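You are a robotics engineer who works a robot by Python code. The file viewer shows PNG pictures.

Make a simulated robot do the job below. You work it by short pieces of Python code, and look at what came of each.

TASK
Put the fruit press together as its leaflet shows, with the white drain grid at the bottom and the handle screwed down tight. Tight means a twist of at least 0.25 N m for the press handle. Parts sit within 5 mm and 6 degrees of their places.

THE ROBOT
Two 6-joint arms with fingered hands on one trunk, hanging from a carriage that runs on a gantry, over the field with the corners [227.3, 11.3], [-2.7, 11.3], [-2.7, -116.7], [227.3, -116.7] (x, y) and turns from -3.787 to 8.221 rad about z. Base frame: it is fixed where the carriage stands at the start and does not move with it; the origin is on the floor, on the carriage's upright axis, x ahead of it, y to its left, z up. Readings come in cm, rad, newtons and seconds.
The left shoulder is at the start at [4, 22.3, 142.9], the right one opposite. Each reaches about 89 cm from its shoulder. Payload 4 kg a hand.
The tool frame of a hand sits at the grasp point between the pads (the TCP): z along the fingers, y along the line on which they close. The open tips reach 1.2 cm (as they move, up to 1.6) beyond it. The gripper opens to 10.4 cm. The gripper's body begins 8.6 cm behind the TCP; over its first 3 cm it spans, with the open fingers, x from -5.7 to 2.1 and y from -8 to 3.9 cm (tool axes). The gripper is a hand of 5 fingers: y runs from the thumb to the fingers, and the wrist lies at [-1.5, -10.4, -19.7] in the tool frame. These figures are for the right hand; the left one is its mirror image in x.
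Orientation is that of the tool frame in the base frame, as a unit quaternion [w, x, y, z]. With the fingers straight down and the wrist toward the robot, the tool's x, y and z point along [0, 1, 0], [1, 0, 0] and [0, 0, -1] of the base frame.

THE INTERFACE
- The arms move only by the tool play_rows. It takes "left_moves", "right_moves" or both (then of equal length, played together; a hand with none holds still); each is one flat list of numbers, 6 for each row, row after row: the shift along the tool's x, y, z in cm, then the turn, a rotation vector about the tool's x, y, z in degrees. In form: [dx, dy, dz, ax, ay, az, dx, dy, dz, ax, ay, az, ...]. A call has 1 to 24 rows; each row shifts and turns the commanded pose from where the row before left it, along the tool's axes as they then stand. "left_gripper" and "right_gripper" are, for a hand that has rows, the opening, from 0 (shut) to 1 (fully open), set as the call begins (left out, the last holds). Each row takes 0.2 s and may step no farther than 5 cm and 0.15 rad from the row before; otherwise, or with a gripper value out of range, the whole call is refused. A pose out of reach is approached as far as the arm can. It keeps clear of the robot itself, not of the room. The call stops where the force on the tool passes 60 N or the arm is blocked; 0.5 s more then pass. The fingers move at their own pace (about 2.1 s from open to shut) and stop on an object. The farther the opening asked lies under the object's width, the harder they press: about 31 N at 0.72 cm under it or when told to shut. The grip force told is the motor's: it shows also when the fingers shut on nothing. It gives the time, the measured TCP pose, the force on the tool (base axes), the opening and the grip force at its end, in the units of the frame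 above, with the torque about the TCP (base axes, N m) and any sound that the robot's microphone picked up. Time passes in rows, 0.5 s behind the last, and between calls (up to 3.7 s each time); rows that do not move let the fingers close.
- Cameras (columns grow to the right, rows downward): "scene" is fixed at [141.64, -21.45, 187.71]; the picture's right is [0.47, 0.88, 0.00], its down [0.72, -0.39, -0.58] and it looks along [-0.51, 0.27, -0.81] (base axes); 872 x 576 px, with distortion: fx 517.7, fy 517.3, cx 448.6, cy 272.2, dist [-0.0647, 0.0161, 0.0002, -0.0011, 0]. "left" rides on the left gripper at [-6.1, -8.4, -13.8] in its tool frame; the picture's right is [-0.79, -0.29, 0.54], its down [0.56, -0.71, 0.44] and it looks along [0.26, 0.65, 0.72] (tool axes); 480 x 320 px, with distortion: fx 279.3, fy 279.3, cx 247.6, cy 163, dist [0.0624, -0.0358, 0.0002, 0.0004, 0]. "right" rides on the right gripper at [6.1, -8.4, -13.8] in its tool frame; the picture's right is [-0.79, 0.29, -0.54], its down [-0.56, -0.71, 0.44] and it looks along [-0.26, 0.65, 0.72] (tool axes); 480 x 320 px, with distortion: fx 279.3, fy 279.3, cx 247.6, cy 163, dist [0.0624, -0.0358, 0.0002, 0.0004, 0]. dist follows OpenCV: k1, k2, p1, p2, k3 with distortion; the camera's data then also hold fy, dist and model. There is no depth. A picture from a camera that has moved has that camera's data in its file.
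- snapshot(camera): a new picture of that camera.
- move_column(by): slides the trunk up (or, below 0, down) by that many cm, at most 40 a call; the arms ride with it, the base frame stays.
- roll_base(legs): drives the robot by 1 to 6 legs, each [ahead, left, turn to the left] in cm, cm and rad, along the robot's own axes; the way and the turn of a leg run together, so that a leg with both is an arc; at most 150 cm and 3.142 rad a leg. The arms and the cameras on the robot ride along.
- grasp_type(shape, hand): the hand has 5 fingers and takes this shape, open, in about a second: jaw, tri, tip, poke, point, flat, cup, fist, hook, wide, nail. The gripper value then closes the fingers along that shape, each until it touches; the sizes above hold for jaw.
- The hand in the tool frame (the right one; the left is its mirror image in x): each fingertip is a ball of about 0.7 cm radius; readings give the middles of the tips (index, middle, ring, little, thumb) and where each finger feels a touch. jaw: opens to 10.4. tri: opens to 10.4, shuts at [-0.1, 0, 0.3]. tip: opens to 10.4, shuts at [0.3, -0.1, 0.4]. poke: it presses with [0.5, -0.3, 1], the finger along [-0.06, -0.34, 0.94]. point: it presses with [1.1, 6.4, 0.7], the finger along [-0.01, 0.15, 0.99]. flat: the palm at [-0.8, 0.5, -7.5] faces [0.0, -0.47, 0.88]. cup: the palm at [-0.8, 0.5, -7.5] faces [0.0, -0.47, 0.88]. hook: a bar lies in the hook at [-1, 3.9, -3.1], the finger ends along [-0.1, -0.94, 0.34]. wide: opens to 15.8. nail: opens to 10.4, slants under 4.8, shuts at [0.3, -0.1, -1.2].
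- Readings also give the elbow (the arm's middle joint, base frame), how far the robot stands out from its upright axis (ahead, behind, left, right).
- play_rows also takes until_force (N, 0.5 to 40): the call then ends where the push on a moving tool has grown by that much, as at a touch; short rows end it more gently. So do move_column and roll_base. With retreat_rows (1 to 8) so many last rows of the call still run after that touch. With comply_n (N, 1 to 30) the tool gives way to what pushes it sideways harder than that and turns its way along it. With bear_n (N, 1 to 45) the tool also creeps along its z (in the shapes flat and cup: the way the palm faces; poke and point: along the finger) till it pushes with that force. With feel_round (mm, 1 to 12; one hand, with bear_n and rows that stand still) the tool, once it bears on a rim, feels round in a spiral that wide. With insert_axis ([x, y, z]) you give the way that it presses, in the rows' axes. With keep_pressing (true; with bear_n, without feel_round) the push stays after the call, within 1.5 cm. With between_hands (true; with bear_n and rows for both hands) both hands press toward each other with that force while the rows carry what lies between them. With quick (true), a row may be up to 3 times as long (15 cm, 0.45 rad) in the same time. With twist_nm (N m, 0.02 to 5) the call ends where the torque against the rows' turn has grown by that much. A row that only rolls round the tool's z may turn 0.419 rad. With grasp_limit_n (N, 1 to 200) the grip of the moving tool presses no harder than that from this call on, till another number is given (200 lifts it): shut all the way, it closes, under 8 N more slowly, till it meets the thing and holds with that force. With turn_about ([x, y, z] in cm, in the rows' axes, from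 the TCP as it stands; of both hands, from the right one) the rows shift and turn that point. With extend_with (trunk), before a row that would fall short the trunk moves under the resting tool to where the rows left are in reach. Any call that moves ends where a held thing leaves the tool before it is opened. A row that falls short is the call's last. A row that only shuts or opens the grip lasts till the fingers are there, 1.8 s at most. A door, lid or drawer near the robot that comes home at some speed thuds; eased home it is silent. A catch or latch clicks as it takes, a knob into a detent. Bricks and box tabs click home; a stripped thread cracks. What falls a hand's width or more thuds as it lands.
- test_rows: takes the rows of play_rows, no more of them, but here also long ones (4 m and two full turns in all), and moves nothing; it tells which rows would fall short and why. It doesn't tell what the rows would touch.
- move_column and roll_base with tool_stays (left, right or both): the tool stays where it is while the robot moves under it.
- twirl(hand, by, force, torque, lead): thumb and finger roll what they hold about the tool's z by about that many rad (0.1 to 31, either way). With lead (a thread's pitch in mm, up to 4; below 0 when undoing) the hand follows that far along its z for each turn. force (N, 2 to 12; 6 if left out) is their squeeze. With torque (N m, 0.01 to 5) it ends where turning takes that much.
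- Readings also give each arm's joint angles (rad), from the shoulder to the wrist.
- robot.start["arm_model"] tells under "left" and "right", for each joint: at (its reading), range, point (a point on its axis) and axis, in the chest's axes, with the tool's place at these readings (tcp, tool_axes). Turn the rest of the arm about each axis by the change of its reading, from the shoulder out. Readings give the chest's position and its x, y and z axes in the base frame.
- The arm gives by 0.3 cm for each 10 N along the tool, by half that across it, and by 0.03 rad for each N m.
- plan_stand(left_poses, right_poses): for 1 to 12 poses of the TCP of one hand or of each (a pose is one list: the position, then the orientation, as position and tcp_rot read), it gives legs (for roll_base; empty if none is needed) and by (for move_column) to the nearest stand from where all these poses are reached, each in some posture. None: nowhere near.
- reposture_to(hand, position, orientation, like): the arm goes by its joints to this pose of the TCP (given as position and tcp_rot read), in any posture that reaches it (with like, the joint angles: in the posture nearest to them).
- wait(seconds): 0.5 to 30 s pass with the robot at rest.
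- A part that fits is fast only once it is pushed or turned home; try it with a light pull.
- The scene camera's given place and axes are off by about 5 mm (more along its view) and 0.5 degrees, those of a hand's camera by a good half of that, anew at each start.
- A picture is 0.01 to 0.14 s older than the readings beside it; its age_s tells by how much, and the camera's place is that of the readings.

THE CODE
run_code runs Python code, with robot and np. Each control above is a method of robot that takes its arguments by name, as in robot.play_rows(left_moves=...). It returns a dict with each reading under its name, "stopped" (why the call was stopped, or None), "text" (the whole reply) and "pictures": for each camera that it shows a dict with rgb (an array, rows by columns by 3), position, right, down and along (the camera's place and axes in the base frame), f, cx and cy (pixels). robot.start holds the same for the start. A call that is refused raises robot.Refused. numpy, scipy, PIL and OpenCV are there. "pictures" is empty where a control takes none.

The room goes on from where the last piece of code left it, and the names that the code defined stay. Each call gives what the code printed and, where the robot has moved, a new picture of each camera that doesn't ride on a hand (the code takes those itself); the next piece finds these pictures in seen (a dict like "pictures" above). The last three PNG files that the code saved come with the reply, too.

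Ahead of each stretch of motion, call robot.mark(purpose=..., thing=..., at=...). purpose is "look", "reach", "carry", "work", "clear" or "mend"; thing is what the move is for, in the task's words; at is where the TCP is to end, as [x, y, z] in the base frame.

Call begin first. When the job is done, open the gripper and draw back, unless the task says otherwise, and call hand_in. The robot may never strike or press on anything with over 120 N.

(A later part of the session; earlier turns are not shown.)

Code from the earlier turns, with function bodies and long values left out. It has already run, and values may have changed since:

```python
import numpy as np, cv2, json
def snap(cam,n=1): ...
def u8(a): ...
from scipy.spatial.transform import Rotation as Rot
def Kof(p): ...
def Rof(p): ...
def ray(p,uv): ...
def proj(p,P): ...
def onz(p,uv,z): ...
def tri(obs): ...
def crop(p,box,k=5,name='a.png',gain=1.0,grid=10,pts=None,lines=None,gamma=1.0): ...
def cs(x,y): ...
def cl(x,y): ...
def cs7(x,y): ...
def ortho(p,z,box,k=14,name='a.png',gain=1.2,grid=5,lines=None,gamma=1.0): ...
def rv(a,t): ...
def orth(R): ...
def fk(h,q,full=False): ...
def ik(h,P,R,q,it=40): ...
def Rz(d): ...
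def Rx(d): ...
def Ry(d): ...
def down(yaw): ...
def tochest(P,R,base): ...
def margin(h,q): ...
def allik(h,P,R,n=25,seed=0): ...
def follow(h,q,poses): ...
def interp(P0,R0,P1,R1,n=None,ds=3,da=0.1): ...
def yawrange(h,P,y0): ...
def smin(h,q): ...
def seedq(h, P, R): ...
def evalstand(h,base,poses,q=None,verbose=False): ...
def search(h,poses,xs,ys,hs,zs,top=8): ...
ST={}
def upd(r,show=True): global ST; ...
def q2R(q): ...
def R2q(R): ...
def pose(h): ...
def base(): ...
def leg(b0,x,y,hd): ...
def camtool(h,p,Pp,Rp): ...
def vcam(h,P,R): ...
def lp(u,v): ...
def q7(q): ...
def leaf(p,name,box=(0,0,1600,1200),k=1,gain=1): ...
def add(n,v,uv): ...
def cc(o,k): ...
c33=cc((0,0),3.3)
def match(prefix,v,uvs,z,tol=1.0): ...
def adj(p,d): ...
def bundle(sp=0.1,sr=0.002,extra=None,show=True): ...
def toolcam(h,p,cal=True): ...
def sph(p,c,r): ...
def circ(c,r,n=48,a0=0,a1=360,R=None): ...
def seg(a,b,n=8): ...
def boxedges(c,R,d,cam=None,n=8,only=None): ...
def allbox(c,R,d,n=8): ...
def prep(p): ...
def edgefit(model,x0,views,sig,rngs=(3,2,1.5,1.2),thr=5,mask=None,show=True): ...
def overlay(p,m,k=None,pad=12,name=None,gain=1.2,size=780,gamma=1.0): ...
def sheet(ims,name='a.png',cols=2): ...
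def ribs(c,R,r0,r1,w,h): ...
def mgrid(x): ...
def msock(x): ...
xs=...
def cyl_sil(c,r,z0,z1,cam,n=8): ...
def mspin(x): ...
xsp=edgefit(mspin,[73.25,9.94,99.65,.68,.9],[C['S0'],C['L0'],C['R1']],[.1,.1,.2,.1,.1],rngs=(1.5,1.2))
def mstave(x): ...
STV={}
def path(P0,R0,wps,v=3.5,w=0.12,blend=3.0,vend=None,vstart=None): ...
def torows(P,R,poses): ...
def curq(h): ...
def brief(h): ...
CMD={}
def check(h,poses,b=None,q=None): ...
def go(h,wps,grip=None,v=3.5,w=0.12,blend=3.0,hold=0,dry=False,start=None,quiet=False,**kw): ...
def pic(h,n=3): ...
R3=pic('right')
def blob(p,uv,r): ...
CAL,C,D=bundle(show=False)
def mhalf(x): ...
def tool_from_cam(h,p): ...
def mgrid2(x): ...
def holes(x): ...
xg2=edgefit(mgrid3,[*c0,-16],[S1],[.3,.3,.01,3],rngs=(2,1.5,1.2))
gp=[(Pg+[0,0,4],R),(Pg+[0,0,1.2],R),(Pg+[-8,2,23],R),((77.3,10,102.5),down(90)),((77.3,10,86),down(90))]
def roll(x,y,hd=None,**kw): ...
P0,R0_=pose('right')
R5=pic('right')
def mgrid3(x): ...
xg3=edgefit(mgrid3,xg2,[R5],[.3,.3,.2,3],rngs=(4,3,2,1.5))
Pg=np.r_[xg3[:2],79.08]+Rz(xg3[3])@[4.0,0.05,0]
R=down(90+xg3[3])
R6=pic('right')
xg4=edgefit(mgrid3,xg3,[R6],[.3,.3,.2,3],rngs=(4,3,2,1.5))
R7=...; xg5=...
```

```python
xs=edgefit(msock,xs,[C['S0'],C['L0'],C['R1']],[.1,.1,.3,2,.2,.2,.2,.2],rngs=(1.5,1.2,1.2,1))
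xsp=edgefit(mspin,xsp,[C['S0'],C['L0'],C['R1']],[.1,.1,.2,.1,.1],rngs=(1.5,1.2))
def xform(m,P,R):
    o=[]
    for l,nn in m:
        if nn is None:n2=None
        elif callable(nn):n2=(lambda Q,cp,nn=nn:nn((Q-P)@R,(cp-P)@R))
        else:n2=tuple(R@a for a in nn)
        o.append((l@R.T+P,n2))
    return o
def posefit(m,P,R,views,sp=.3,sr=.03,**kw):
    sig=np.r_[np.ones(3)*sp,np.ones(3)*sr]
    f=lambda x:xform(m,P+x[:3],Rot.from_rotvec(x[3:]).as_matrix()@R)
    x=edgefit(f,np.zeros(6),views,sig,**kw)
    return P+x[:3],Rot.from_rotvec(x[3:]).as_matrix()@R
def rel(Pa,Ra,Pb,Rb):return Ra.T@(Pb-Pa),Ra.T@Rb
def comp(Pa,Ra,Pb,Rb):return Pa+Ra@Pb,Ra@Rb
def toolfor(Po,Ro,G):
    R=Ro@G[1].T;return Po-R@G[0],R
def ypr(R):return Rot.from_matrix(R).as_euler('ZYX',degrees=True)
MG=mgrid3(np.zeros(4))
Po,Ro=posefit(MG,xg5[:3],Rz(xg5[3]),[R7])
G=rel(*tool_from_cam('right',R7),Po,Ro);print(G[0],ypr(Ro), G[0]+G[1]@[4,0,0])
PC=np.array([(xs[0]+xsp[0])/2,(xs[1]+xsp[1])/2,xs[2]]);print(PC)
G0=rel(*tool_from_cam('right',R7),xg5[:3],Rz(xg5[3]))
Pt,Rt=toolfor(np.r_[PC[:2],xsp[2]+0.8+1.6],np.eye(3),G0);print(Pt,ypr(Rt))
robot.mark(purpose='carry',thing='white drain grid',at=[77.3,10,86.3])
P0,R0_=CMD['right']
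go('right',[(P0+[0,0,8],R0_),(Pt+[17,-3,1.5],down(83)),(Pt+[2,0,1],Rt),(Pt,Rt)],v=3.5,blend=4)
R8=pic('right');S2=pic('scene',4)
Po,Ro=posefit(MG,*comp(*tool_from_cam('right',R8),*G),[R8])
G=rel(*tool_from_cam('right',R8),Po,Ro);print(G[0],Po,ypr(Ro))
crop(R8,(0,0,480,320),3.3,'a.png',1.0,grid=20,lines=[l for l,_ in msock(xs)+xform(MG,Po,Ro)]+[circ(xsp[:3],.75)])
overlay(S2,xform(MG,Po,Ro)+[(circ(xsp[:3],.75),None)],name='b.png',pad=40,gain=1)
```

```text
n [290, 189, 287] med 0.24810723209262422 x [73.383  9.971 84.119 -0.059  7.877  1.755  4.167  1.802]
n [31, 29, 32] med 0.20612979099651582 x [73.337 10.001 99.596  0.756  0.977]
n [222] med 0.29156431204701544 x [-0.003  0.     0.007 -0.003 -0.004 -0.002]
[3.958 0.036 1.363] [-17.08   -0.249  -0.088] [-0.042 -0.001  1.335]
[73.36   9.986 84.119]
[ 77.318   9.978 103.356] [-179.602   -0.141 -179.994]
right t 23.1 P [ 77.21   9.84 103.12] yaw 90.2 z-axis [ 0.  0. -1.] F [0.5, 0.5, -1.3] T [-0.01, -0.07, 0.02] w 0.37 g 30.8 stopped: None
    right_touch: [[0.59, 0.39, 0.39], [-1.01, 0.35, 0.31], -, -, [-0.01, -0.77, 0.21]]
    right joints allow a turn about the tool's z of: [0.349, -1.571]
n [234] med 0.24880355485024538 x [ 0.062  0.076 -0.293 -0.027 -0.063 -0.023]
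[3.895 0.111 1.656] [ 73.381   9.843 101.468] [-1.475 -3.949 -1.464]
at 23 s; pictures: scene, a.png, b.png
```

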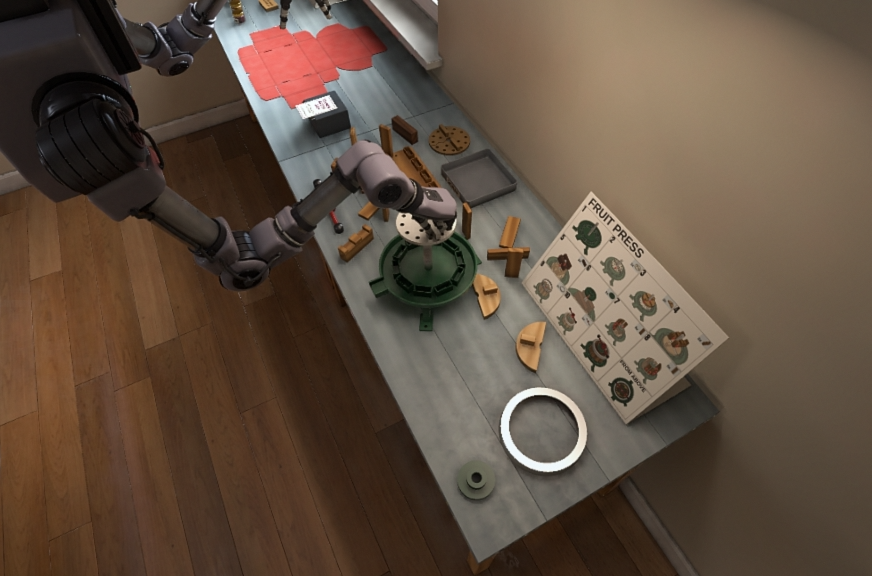

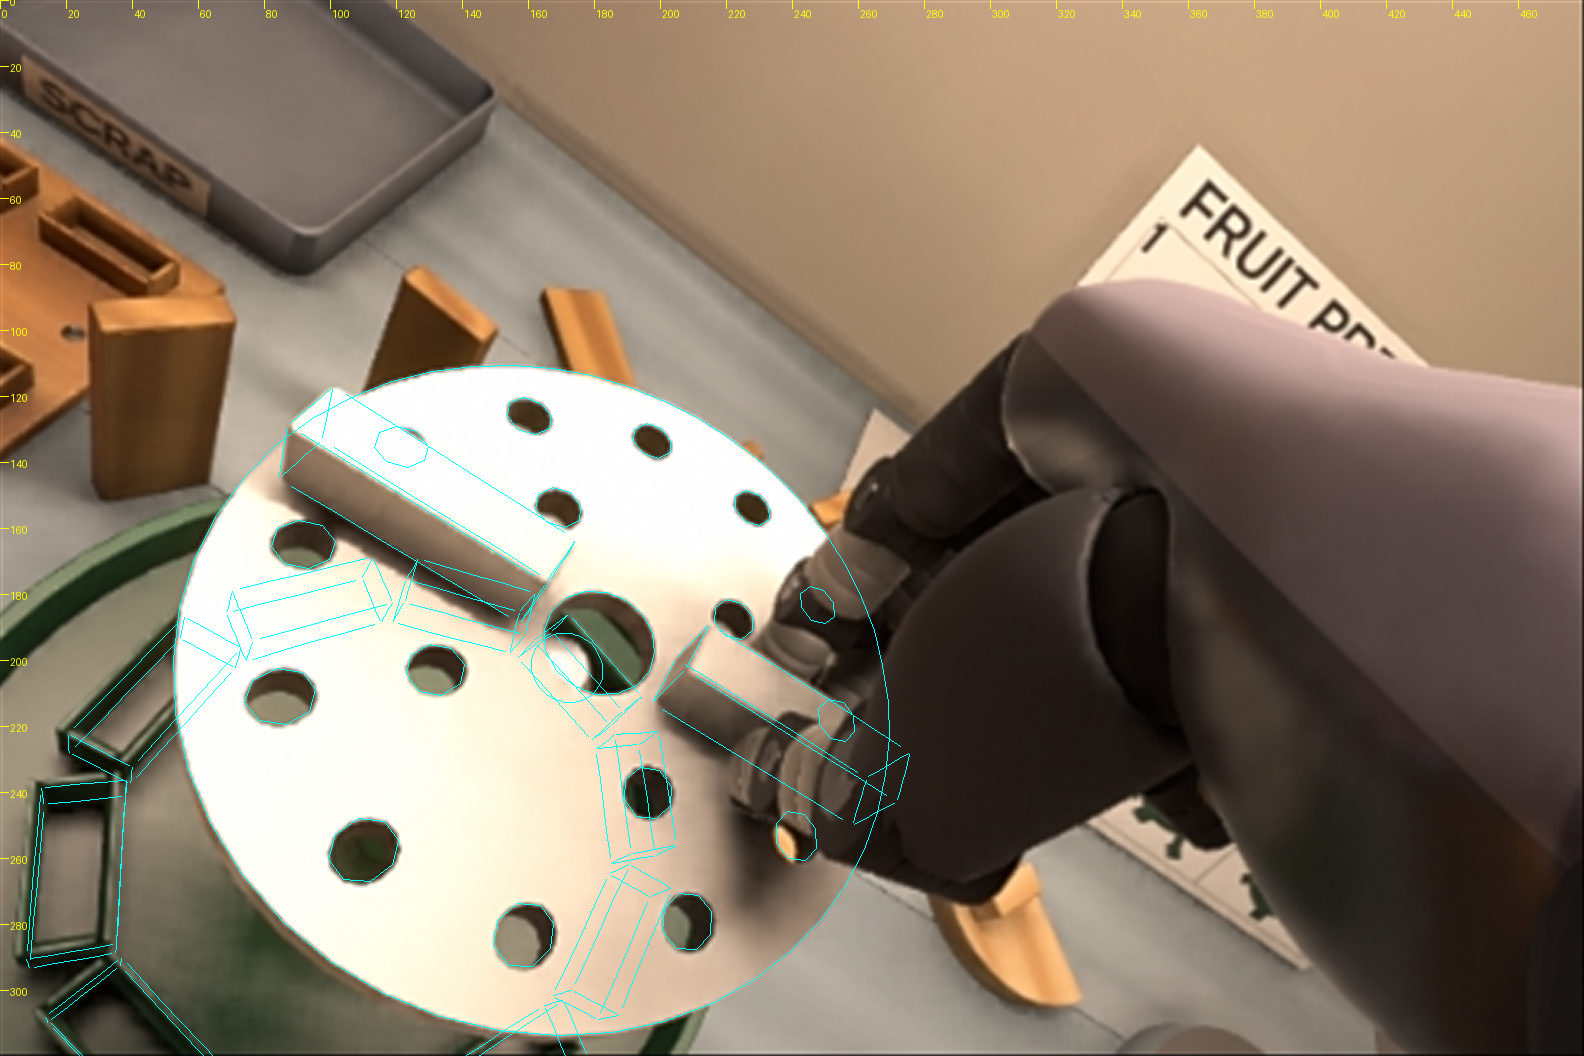

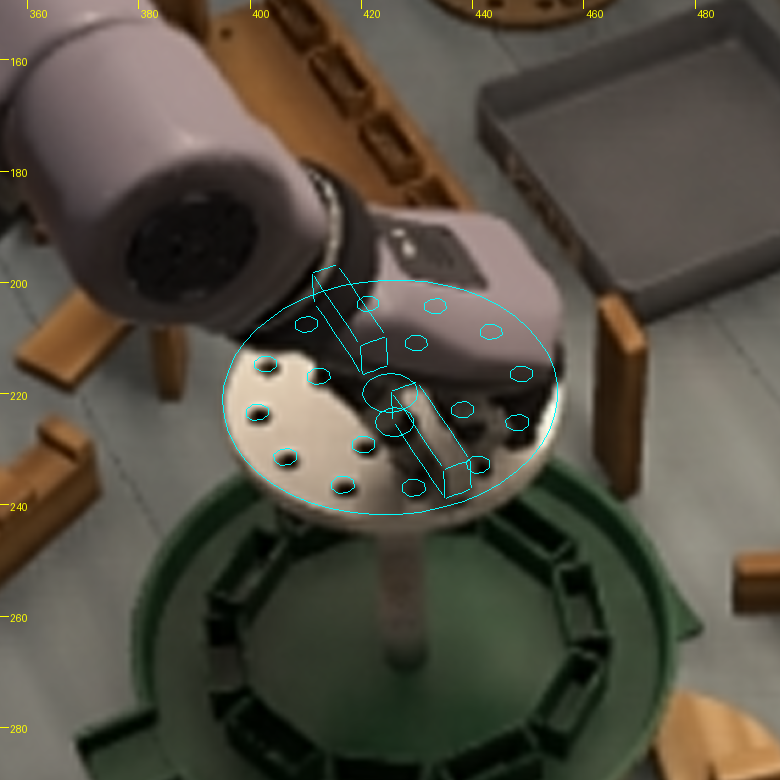

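```python
def polymask(p,polys,dil=3):
    m=np.zeros(p['rgb'].shape[:2],np.uint8)
    for q in polys:cv2.fillPoly(m,[np.round(np.array(q)).astype(np.int32)],1)
    return cv2.dilate(m,np.ones((2*dil+1,2*dil+1),np.uint8))>0
def hull(p,m):
    u=proj(p,np.vstack([l for l,_ in m]));u=u[u[:,0]>-5000]
    return cv2.convexHull(u.astype(np.float32)).reshape(-1,2)
HANDR=np.array([(480,116),(420,108),(350,83),(322,87),(305,102),(270,122),(256,143),(238,158),(228,185),(232,215),(212,245),(212,270),(250,283),(296,290),(310,272),(340,252),(370,262),(385,290),(410,320),(480,320)])
HANDL=HANDR*[-1,1]+[492,-2]
def hmask(h,p,ms=(),dil=3):return polymask(p,[HANDR if h=='right' else HANDL]+[hull(p,m) for m in ms],dil)
def localize(p,m,mask,sp=.12,sr=.003,show=True,**kw):
    q=dict(p);q['mask']=mask;c=p['position']
    P,R=posefit(xform(m,-c,np.eye(3)),c,np.eye(3),[q],sp,sr,show=show,**kw)
    # world moved by (R about c, P-c)  ->  move the camera by the inverse
    o=dict(p);o['position']=c-R.T@(P-c);A=Rof(p)@R;o['right'],o['down'],o['along']=A
    return o
for n,vs in(('s1',('S0','L0','R1')),('s2',('S0','L0','R1')),('s3',('S0','L0','R1'))):
    STV[n]=edgefit(mstave,STV[n]+[0,0,0,-.15,0,0,0],[C[v] for v in vs],[.2,.2,8,.2,.15,.1,.2])
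STATIC=msock(xs)+mstave(STV['s2'])+mstave(STV['s3'])
gm=xform(MG,Po,Ro)+[(circ(Po-[0,0,.8],6.6),None)]
R8l=localize(R8,STATIC,hmask('right',R8,[gm]),rngs=(3,2,1.5))
print(R8l['position']-R8['position'])
Pt,Rt=tool_from_cam('right',R8l)
Po,Ro=posefit(MG,*comp(Pt,Rt,*G),[R8l]);print(Po,ypr(Ro),Pt)
crop(R8l,(130,160,230,240),14,'a.png',.9,lines=[l for l,_ in xform(MG,Po,Ro)]+[circ(xsp[:3],.75)])
S2['mask']=polymask(S2,[[(380,150),(460,150),(460,238),(428,240),(421,226),(400,210),(380,205)]],0)
print(posefit(MG,Po,Ro,[S2],sp=[.3,.3,.05],sr=.003)[0])
```

```text
n [53, 48, 53] med 0.17248025616596152 x [81.915 29.4   57.513 78.361  3.422  1.072 10.654]
n [50, 54, 51] med 0.19174177982630478 x [64.483 25.798 -6.524 78.34   3.425  1.142 10.651]
n [41, 42, 48] med 0.16048659168079504 x [59.059 18.788 54.689 78.264  3.468  1.094 10.735]
n [139] med 0.2691844153235279 x [-0.094  0.054 -0.118 -0.002  0.003  0.004]
[ 0.093 -0.054  0.118]
n [232] med 0.21155126302200308 x [ 0.    -0.     0.003 -0.001 -0.001  0.   ]
[ 73.563   9.816 101.618] [-1.726 -4.164 -1.359] [ 77.454   9.704 103.279]
n [56] med 0.20535369004194948 x [ 0.191 -0.02  -0.004  0.    -0.     0.   ]
[ 73.754   9.796 101.614]
at 23 s; pictures: a.png
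```

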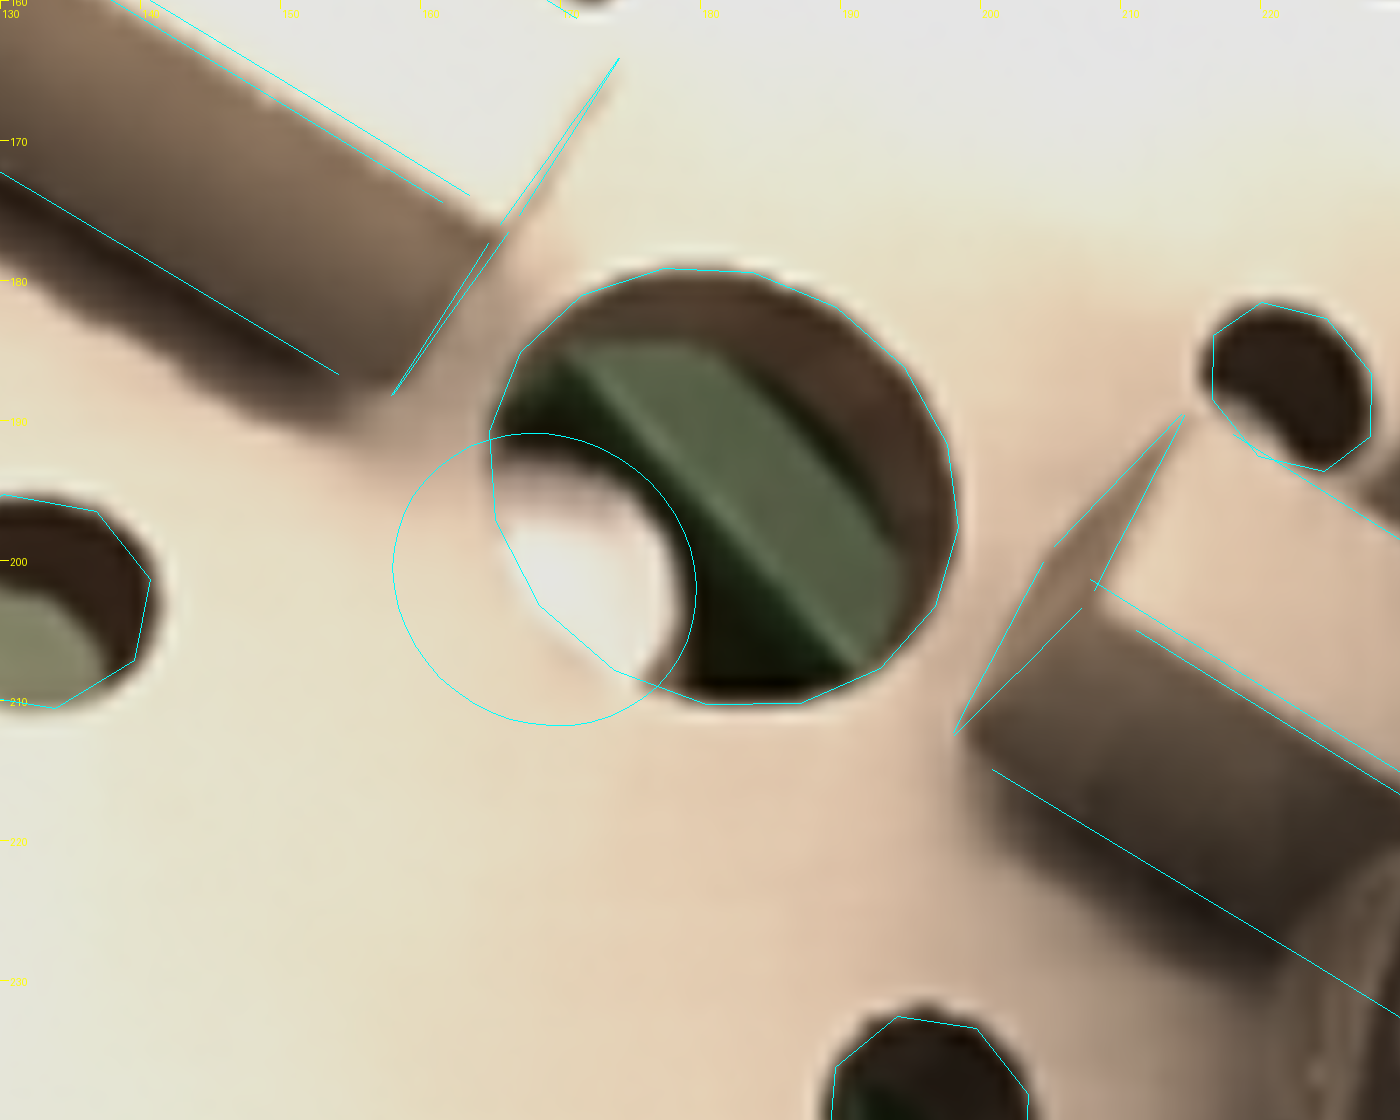

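```python
G=rel(Pt,Rt,Po+[0.05,0.03,0],Ro);CMD['right']=(Pt,Rt)
go('right',[toolfor(np.r_[PC[:2],100.8],np.eye(3),G)],v=0.5,w=0.04)
R9=pic('right');R9l=localize(R9,STATIC,hmask('right',R9,[gm]),rngs=(3,2,1.5))
Pt,Rt=tool_from_cam('right',R9l)
Po,Ro=posefit(MG,*comp(Pt,Rt,*G),[R9l]);print(Po,ypr(Ro),Pt)
crop(R9l,(130,160,230,240),10,'a.png',.9,lines=[l for l,_ in xform(MG,Po,Ro)]+[circ(xsp[:3],.68)])
```

```text
right t 24.3 P [ 77.1   10.12 102.12] yaw 92.1 z-axis [-0.078  0.024 -0.997] F [0.1, -1.2, -1.3] T [0.03, -0.07, 0.01] w 0.37 g 31.3 stopped: None
    right_touch: [[0.64, 0.36, 0.43], [-1.04, 0.45, 0.34], -, -, [0.08, -0.82, 0.31]]
    right joints allow a turn about the tool's z of: [0.524, -1.745]
n [108] med 0.24264531047131413 x [-0.083  0.04  -0.001 -0.003  0.002  0.003]
n [227] med 0.20325590180620706 x [-0.045 -0.036  0.002 -0.002 -0.003  0.001]
[ 73.477   9.95  100.859] [ 0.251  0.023 -0.124] [ 77.481   9.942 102.221]
at 24 s; pictures: scene, a.png
```

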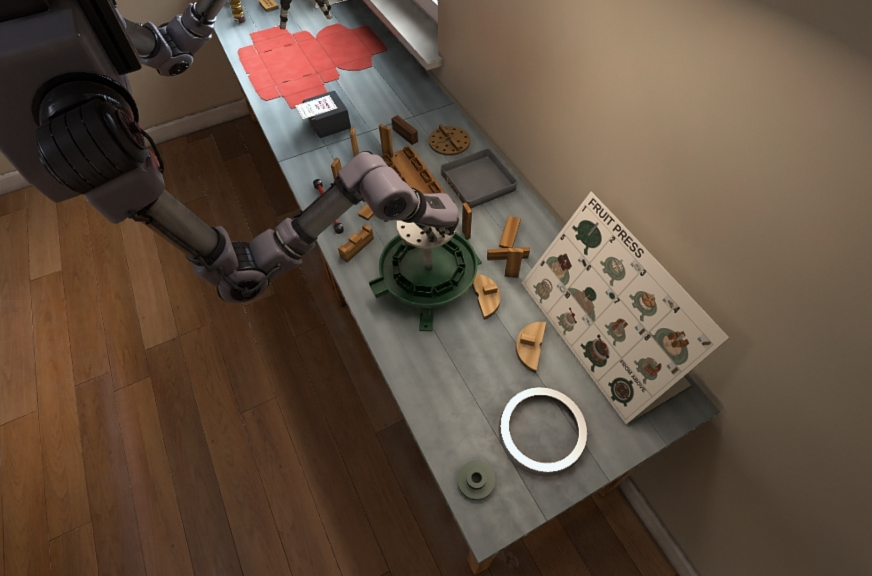

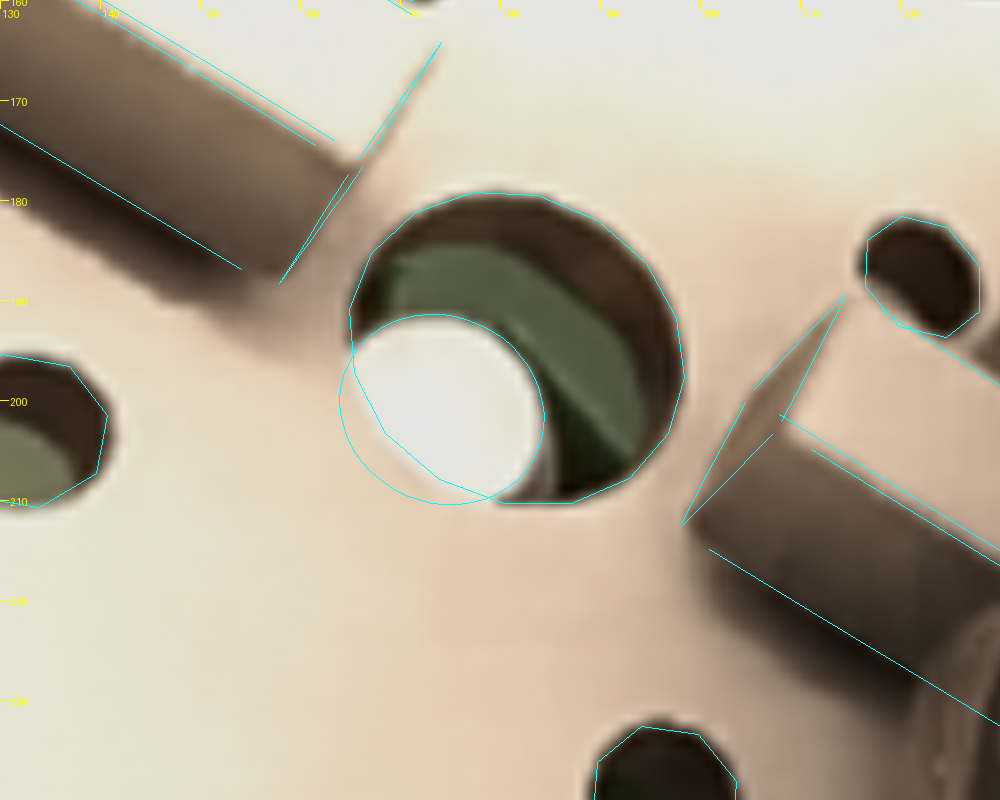

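```python
G=rel(Pt,Rt,Po,Ro);CMD['right']=(Pt,Rt)
T=lambda z:toolfor(np.r_[PC[:2],z],np.eye(3),G)
r=go('right',[T(100.5),T(97.0)],v=0.5,blend=0.2,until_force=3)
if not r['stopped']:
    r=go('right',[T(87.5)],v=1.5,until_force=4)
R10=pic('right')
crop(R10,(0,0,480,320),3.3,'a.png',1.0,grid=20,lines=[l for l,_ in msock(xs)])
```

```text
right t 26.5 P [76.93 10.14 98.25] yaw 92.1 z-axis [-0.078  0.024 -0.997] F [-0.3, 0.3, -0.8] T [-0.02, -0.07, 0.0] w 0.34 g 30.9 stopped: None
    right_touch: [[0.58, 0.4, 0.39], [-1.0, 0.28, 0.33], -, -, [0.04, -0.83, 0.33]]
    right joints allow a turn about the tool's z of: [0.698, -1.92]
right t 30.7 P [77.16 10.11 88.83] yaw 92.1 z-axis [-0.078  0.024 -0.997] F [-0.4, -0.5, -1.4] T [-0.01, -0.07, 0.0] w 0.34 g 31.2 stopped: None
    right_touch: [[0.58, 0.46, 0.48], [-1.02, 0.38, 0.32], -, -, [-0.02, -0.87, 0.27]]
    right joints allow a turn about the tool's z of: [1.047, -2.094]
at 31 s; pictures: scene, a.png
```

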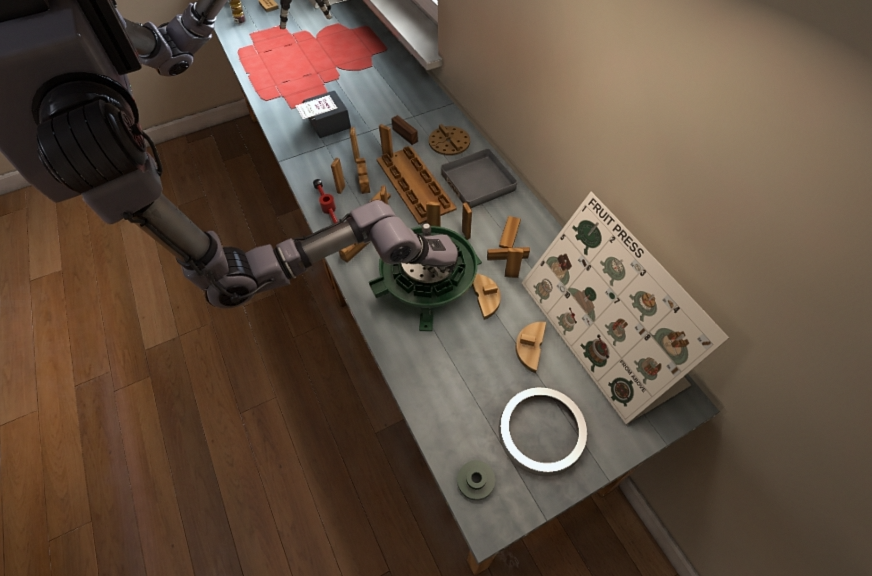

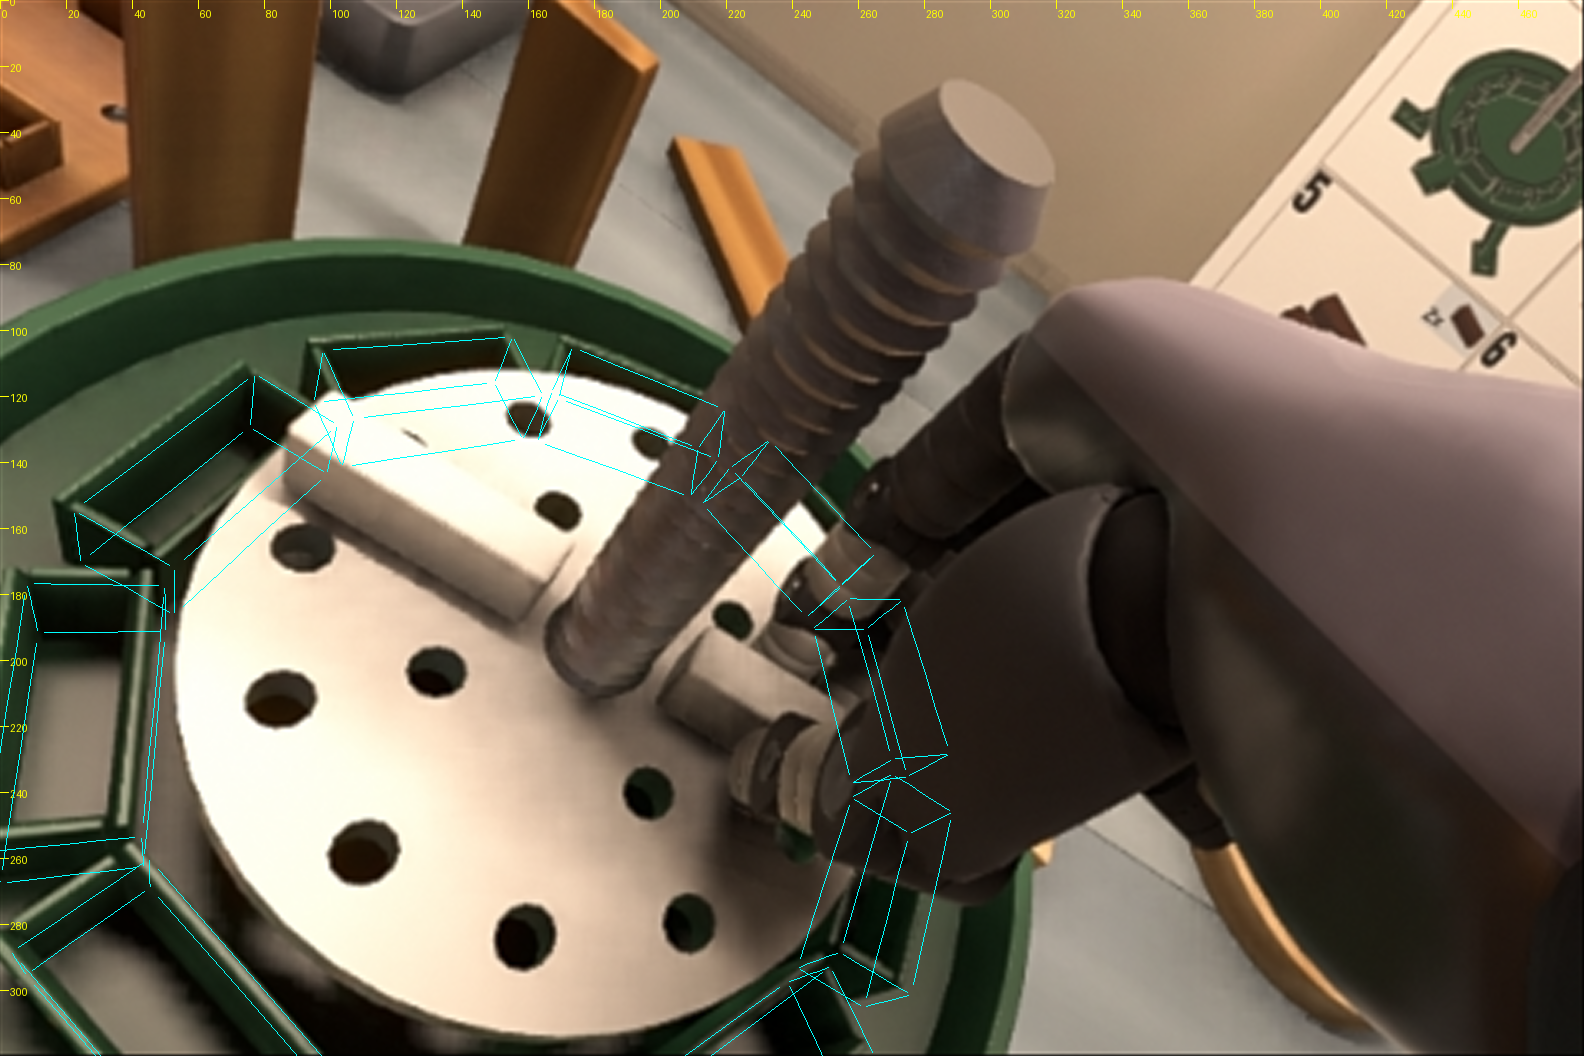

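```python
r=go('right',[T(84.5)],v=0.5,until_force=3)
R11=pic('right')
gm=xform(MG,np.r_[PC[:2],85],np.eye(3))
R11l=localize(R11,STATIC,hmask('right',R11,[gm,[(circ([*PC[:2],z],1),None) for z in(85,99.6)]]),sp=.2,rngs=(7,5,3,2,1.5))
Pt,Rt=tool_from_cam('right',R11l)
Po,Ro=posefit(MG,*comp(Pt,Rt,*G),[R11l]);print(Po,ypr(Ro),Pt)
crop(R11l,(0,0,480,320),3.3,'a.png',1.0,grid=20,lines=[l for l,_ in STATIC+xform(MG,Po,Ro)]+[circ(xsp[:3],.68)])
```

```text
right t 32.8 P [77.06 10.01 86.31] yaw 92.1 z-axis [-0.078  0.024 -0.997] F [0.3, 0.8, -0.2] T [0.03, -0.05, 0.01] w 0.34 g 31.3 stopped: stopped in row 8 (right hand): the force on the tool changed by as much as was asked; the commanded pose now lies on the row's line, as far along as the tool got
    right_touch: [[0.55, 0.36, 0.32], [-0.97, 0.39, 0.3], -, -, [-0.03, -0.81, 0.3]]
    right joints allow a turn about the tool's z of: [2.443, -1.92]
    stopped in row 8 (right hand): the force on the tool changed by as much as was asked; the commanded pose now lies on the row's line, as far along as the tool got
n [133] med 0.30639435104746493 x [-0.5   -0.131  0.238  0.002 -0.017  0.001]
n [213] med 0.2955267744076785 x [ 0.006 -0.018  0.023  0.005  0.005 -0.   ]
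[73.439 10.098 84.682] [ 0.371  1.46  -0.211] [77.463 10.125 85.942]
at 33 s; pictures: scene, a.png
```

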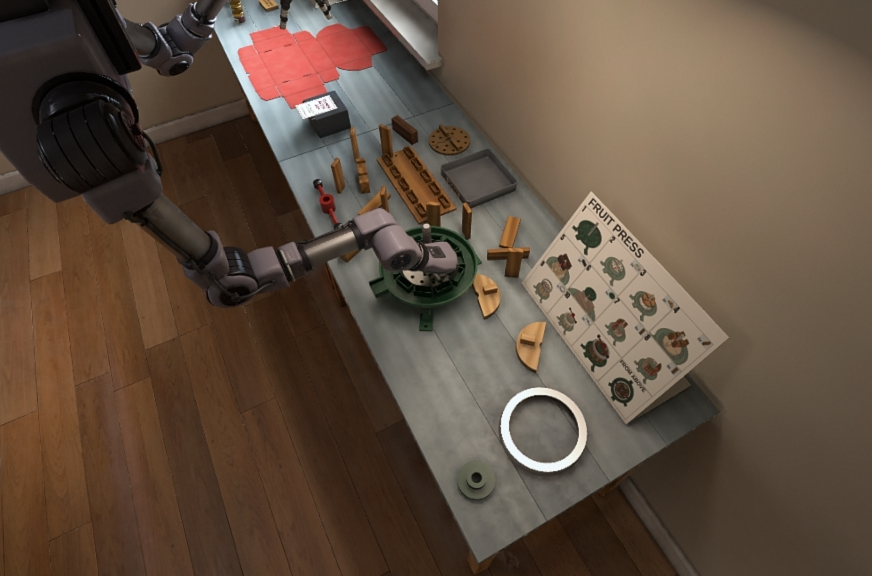

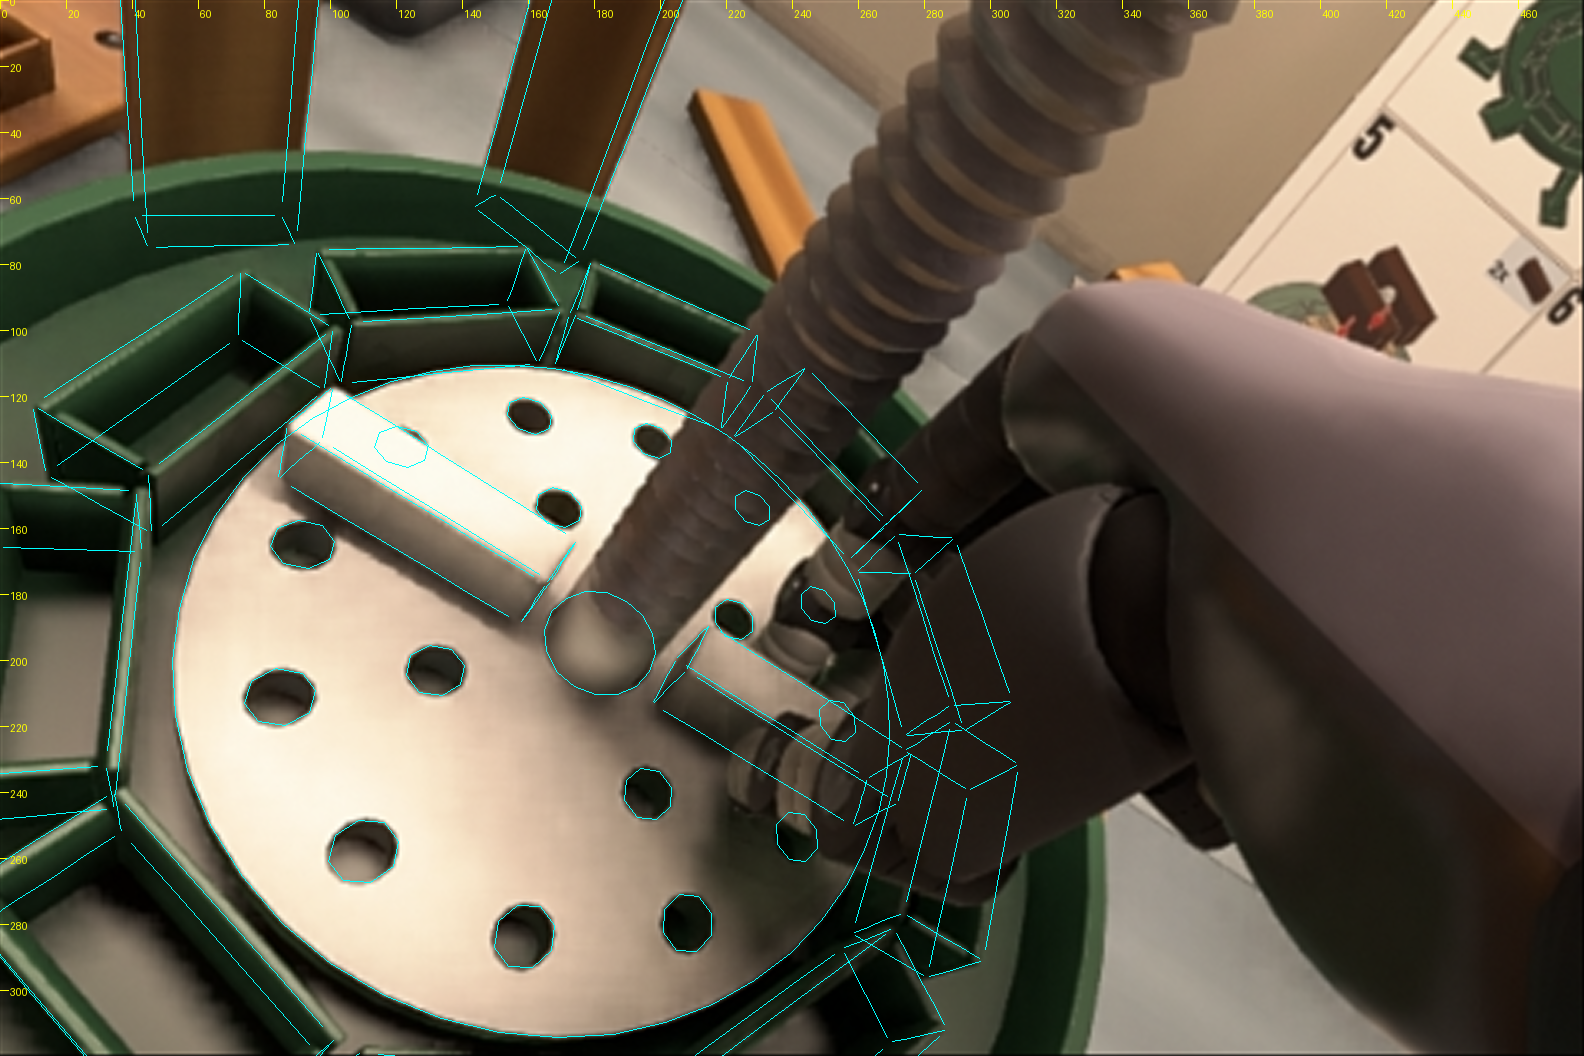

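```python
tc=toolcam('right',R3)
def onx(p,uv,x):
    d=ray(p,uv)[0];return p['position']+d*(x-p['position'][0])/d[0]
for nm,uv,x in(('idx PIP',c33(880,442),2.0),('idx DIP',c33(808,535),1.6),('knuckle',c33(1030,350),2.3),('th IP',c33(742,843),0.85),('th MP',c33(835,818),1.1)):
    print(nm,onx(tc,uv,x))
crop(R3,(200,80,400,310),6,'a.png',1.5,gamma=.8)
S0c=C['S0']
def mlight(x):
    # x,y,yaw,z0,L,W,H(to notch),post h,end post len,mid post len
    c=np.array([x[0],x[1],x[3]]);R=Rz(x[2]);L,W,H,h,e,m=x[4:10]
    o=[t for t in allbox(c+[0,0,(H+h)/2],R,(L,W,H+h),5) if not(abs(t[0][0,2]-(x[3]+H+h))<1e-6 and abs(t[0][-1,2]-(x[3]+H+h))<1e-6)]
    for cx,l in((L/2-e/2,e),(-L/2+e/2,e),(0,m)):
        o+=[t for t in allbox(c+R@[cx,0,H+h/2],R,(l,W,h),2) if abs(t[0][0,2]-(x[3]+H+h))<1e-6 and abs(t[0][-1,2]-(x[3]+H+h))<1e-6]
    for s in(-1,1):
        for t in(-1,1):o.append((seg(c+R@[s*(m/2+.2),t*W/2,H],c+R@[s*(L/2-e-.2),t*W/2,H],2),None))
    return o
for a in((268,1035),(463,872),(492,897),(305,1050),(325,1130),(512,965)):print(onz(S0c,cs7(*a),82.3),onz(S0c,cs7(*a),78.3))
for a in((392,412),(450,405),(418,572),(473,565),(430,650),(487,643)):print(onz(S0c,cs7(*a),82.3),onz(S0c,cs7(*a),78.3))
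```

```text
idx PIP [ 2.     3.824 -3.344]
idx DIP [ 1.6    3.513 -0.46 ]
knuckle [ 2.3    1.769 -7.921]
th IP [ 0.85  -3.09  -1.051]
th MP [ 1.1   -3.584 -4.235]
[56.034 -7.156 82.3  ] [52.737 -6.614 78.3  ]
[52.076  2.241 82.3  ] [48.628  3.143 78.3  ]
[53.746  2.728 82.3  ] [50.362  3.649 78.3  ]
[57.329 -6.207 82.3  ] [54.083 -5.628 78.3  ]
[61.104 -6.903 82.3  ] [58.002 -6.351 78.3  ]
[57.169  2.087 82.3  ] [53.916  2.984 78.3  ]
[26.857  9.494 82.3  ] [22.442 10.674 78.3  ]
[27.61  11.826 82.3  ] [23.224 13.097 78.3  ]
[36.282  6.842 82.3  ] [32.228  7.921 78.3  ]
[36.962  8.974 82.3  ] [32.934 10.135 78.3  ]
[40.607  5.596 82.3  ] [36.719  6.627 78.3  ]
[41.318  7.759 82.3  ] [37.457  8.873 78.3  ]
at 33 s; pictures: a.png
```

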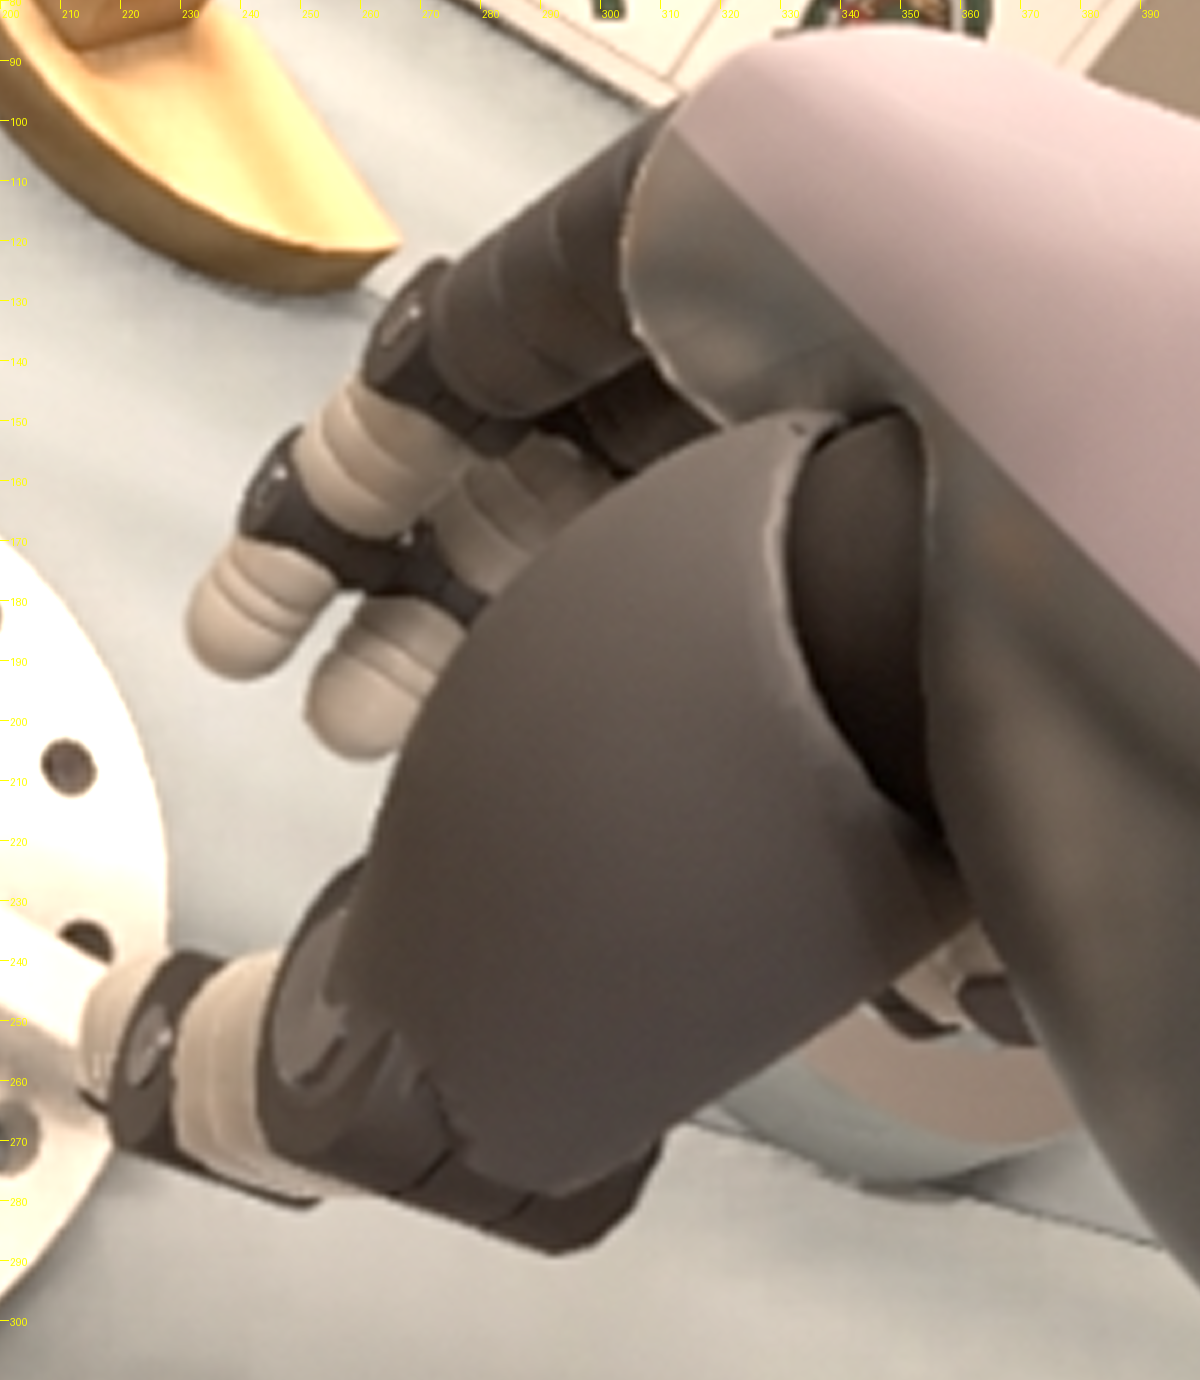

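```python
ZT=78.3
LB={}
LB['1']=edgefit(mlight,[54.9,-2.0,113,ZT,10.3,2.4,3.4,.7,1.2,2.3],[S0c],[.3,.3,3,.02,.3,.2,.4,.3,.3,.3],rngs=(2,1.5,1.2,1))
LB['2']=edgefit(mlight,np.r_[32.2,9.3,-16,LB['1'][3:]],[S0c,C['L1']],[.3,.3,3,.02,.1,.1,.1,.1,.1,.1],rngs=(2,1.5,1.2,1))
def mdark(x):return allbox([x[0],x[1],x[3]+x[6]/2],Rz(x[2]),x[4:7],6)
DB={'1':edgefit(mdark,[19,28.8,13,ZT,10.3,2.4,4],[S0c,C['L1']],[.3,.3,3,.1,.3,.2,.3])}
def cylv(c,r,z,n=32):
    c=np.array([c[0],c[1],z]);return (circ(c,r,n),lambda P,cp:((cp-P)[:,:2]*(P-c)[:,:2]).sum(1)>0)
def mdisc(x):return [(circ([x[0],x[1],x[2]+x[4]],x[3],32),None),cylv(x,x[3],x[2]),(circ([x[0],x[1],x[2]+x[6]],x[5],24),None),cylv(x,x[5],x[2]+x[4],24),(circ([x[0],x[1],x[2]+x[6]],x[7],16),None)]
c0=onz(S0c,(430+370/8,360+937/8),80.8);print(c0)
xd=edgefit(mdisc,[c0[0],c0[1],ZT,3.8,.8,2.0,2.5,1.08],[S0c],[.3,.3,.02,.2,.3,.2,.5,.1],rngs=(2,1.5,1.2,1))
def mhoop(x):return [(circ([x[0],x[1],x[2]+x[5]],x[3],48),None),(circ([x[0],x[1],x[2]+x[5]],x[4],48),None),cylv(x,x[3],x[2],48)]
c0=onz(S0c,(430+908/8,360+550/8),80.6);print(c0)
xh=edgefit(mhoop,[c0[0],c0[1],ZT,9.0,7.3,2.3],[S0c,C['L0'],C['R2']],[.3,.3,.02,.2,.2,.4],rngs=(3,2,1.5,1.2,1))
sheet([overlay(S0c,mlight(LB['1']),size=520,pad=4),overlay(S0c,mlight(LB['2']),size=520,pad=4),overlay(C['L1'],mdark(DB['1']),size=520,pad=4),overlay(S0c,mdisc(xd),size=520,pad=4),overlay(S0c,mhoop(xh),size=520,pad=4),overlay(C['L0'],mhoop(xh),size=520,pad=4)],'a.png',3)
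```

```text
n [56] med 0.1052781124831062 x [ 55.058  -2.204 114.554  78.299  10.289   2.463   3.338   0.96    1.126   2.294]
n [46, 8] med 0.13071880318466897 x [ 32.202   9.126 -15.872  78.295  10.394   2.472   3.304   0.925   1.163   2.34 ]
n [52, 50] med 0.14476749299544722 x [18.898 28.853 12.485 78.102 10.255  2.484  4.2  ]
[121.696  -3.781  80.8  ]
n [76] med 0.14762221572391523 x [121.487  -3.624  78.3     3.804   0.389   1.891   1.153   1.022]
[119.784  13.479  80.6  ]
n [101, 82, 12] med 0.12735471390265934 x [119.445  13.709  77.891   9.072   7.295   2.407]
at 33 s; pictures: a.png
```

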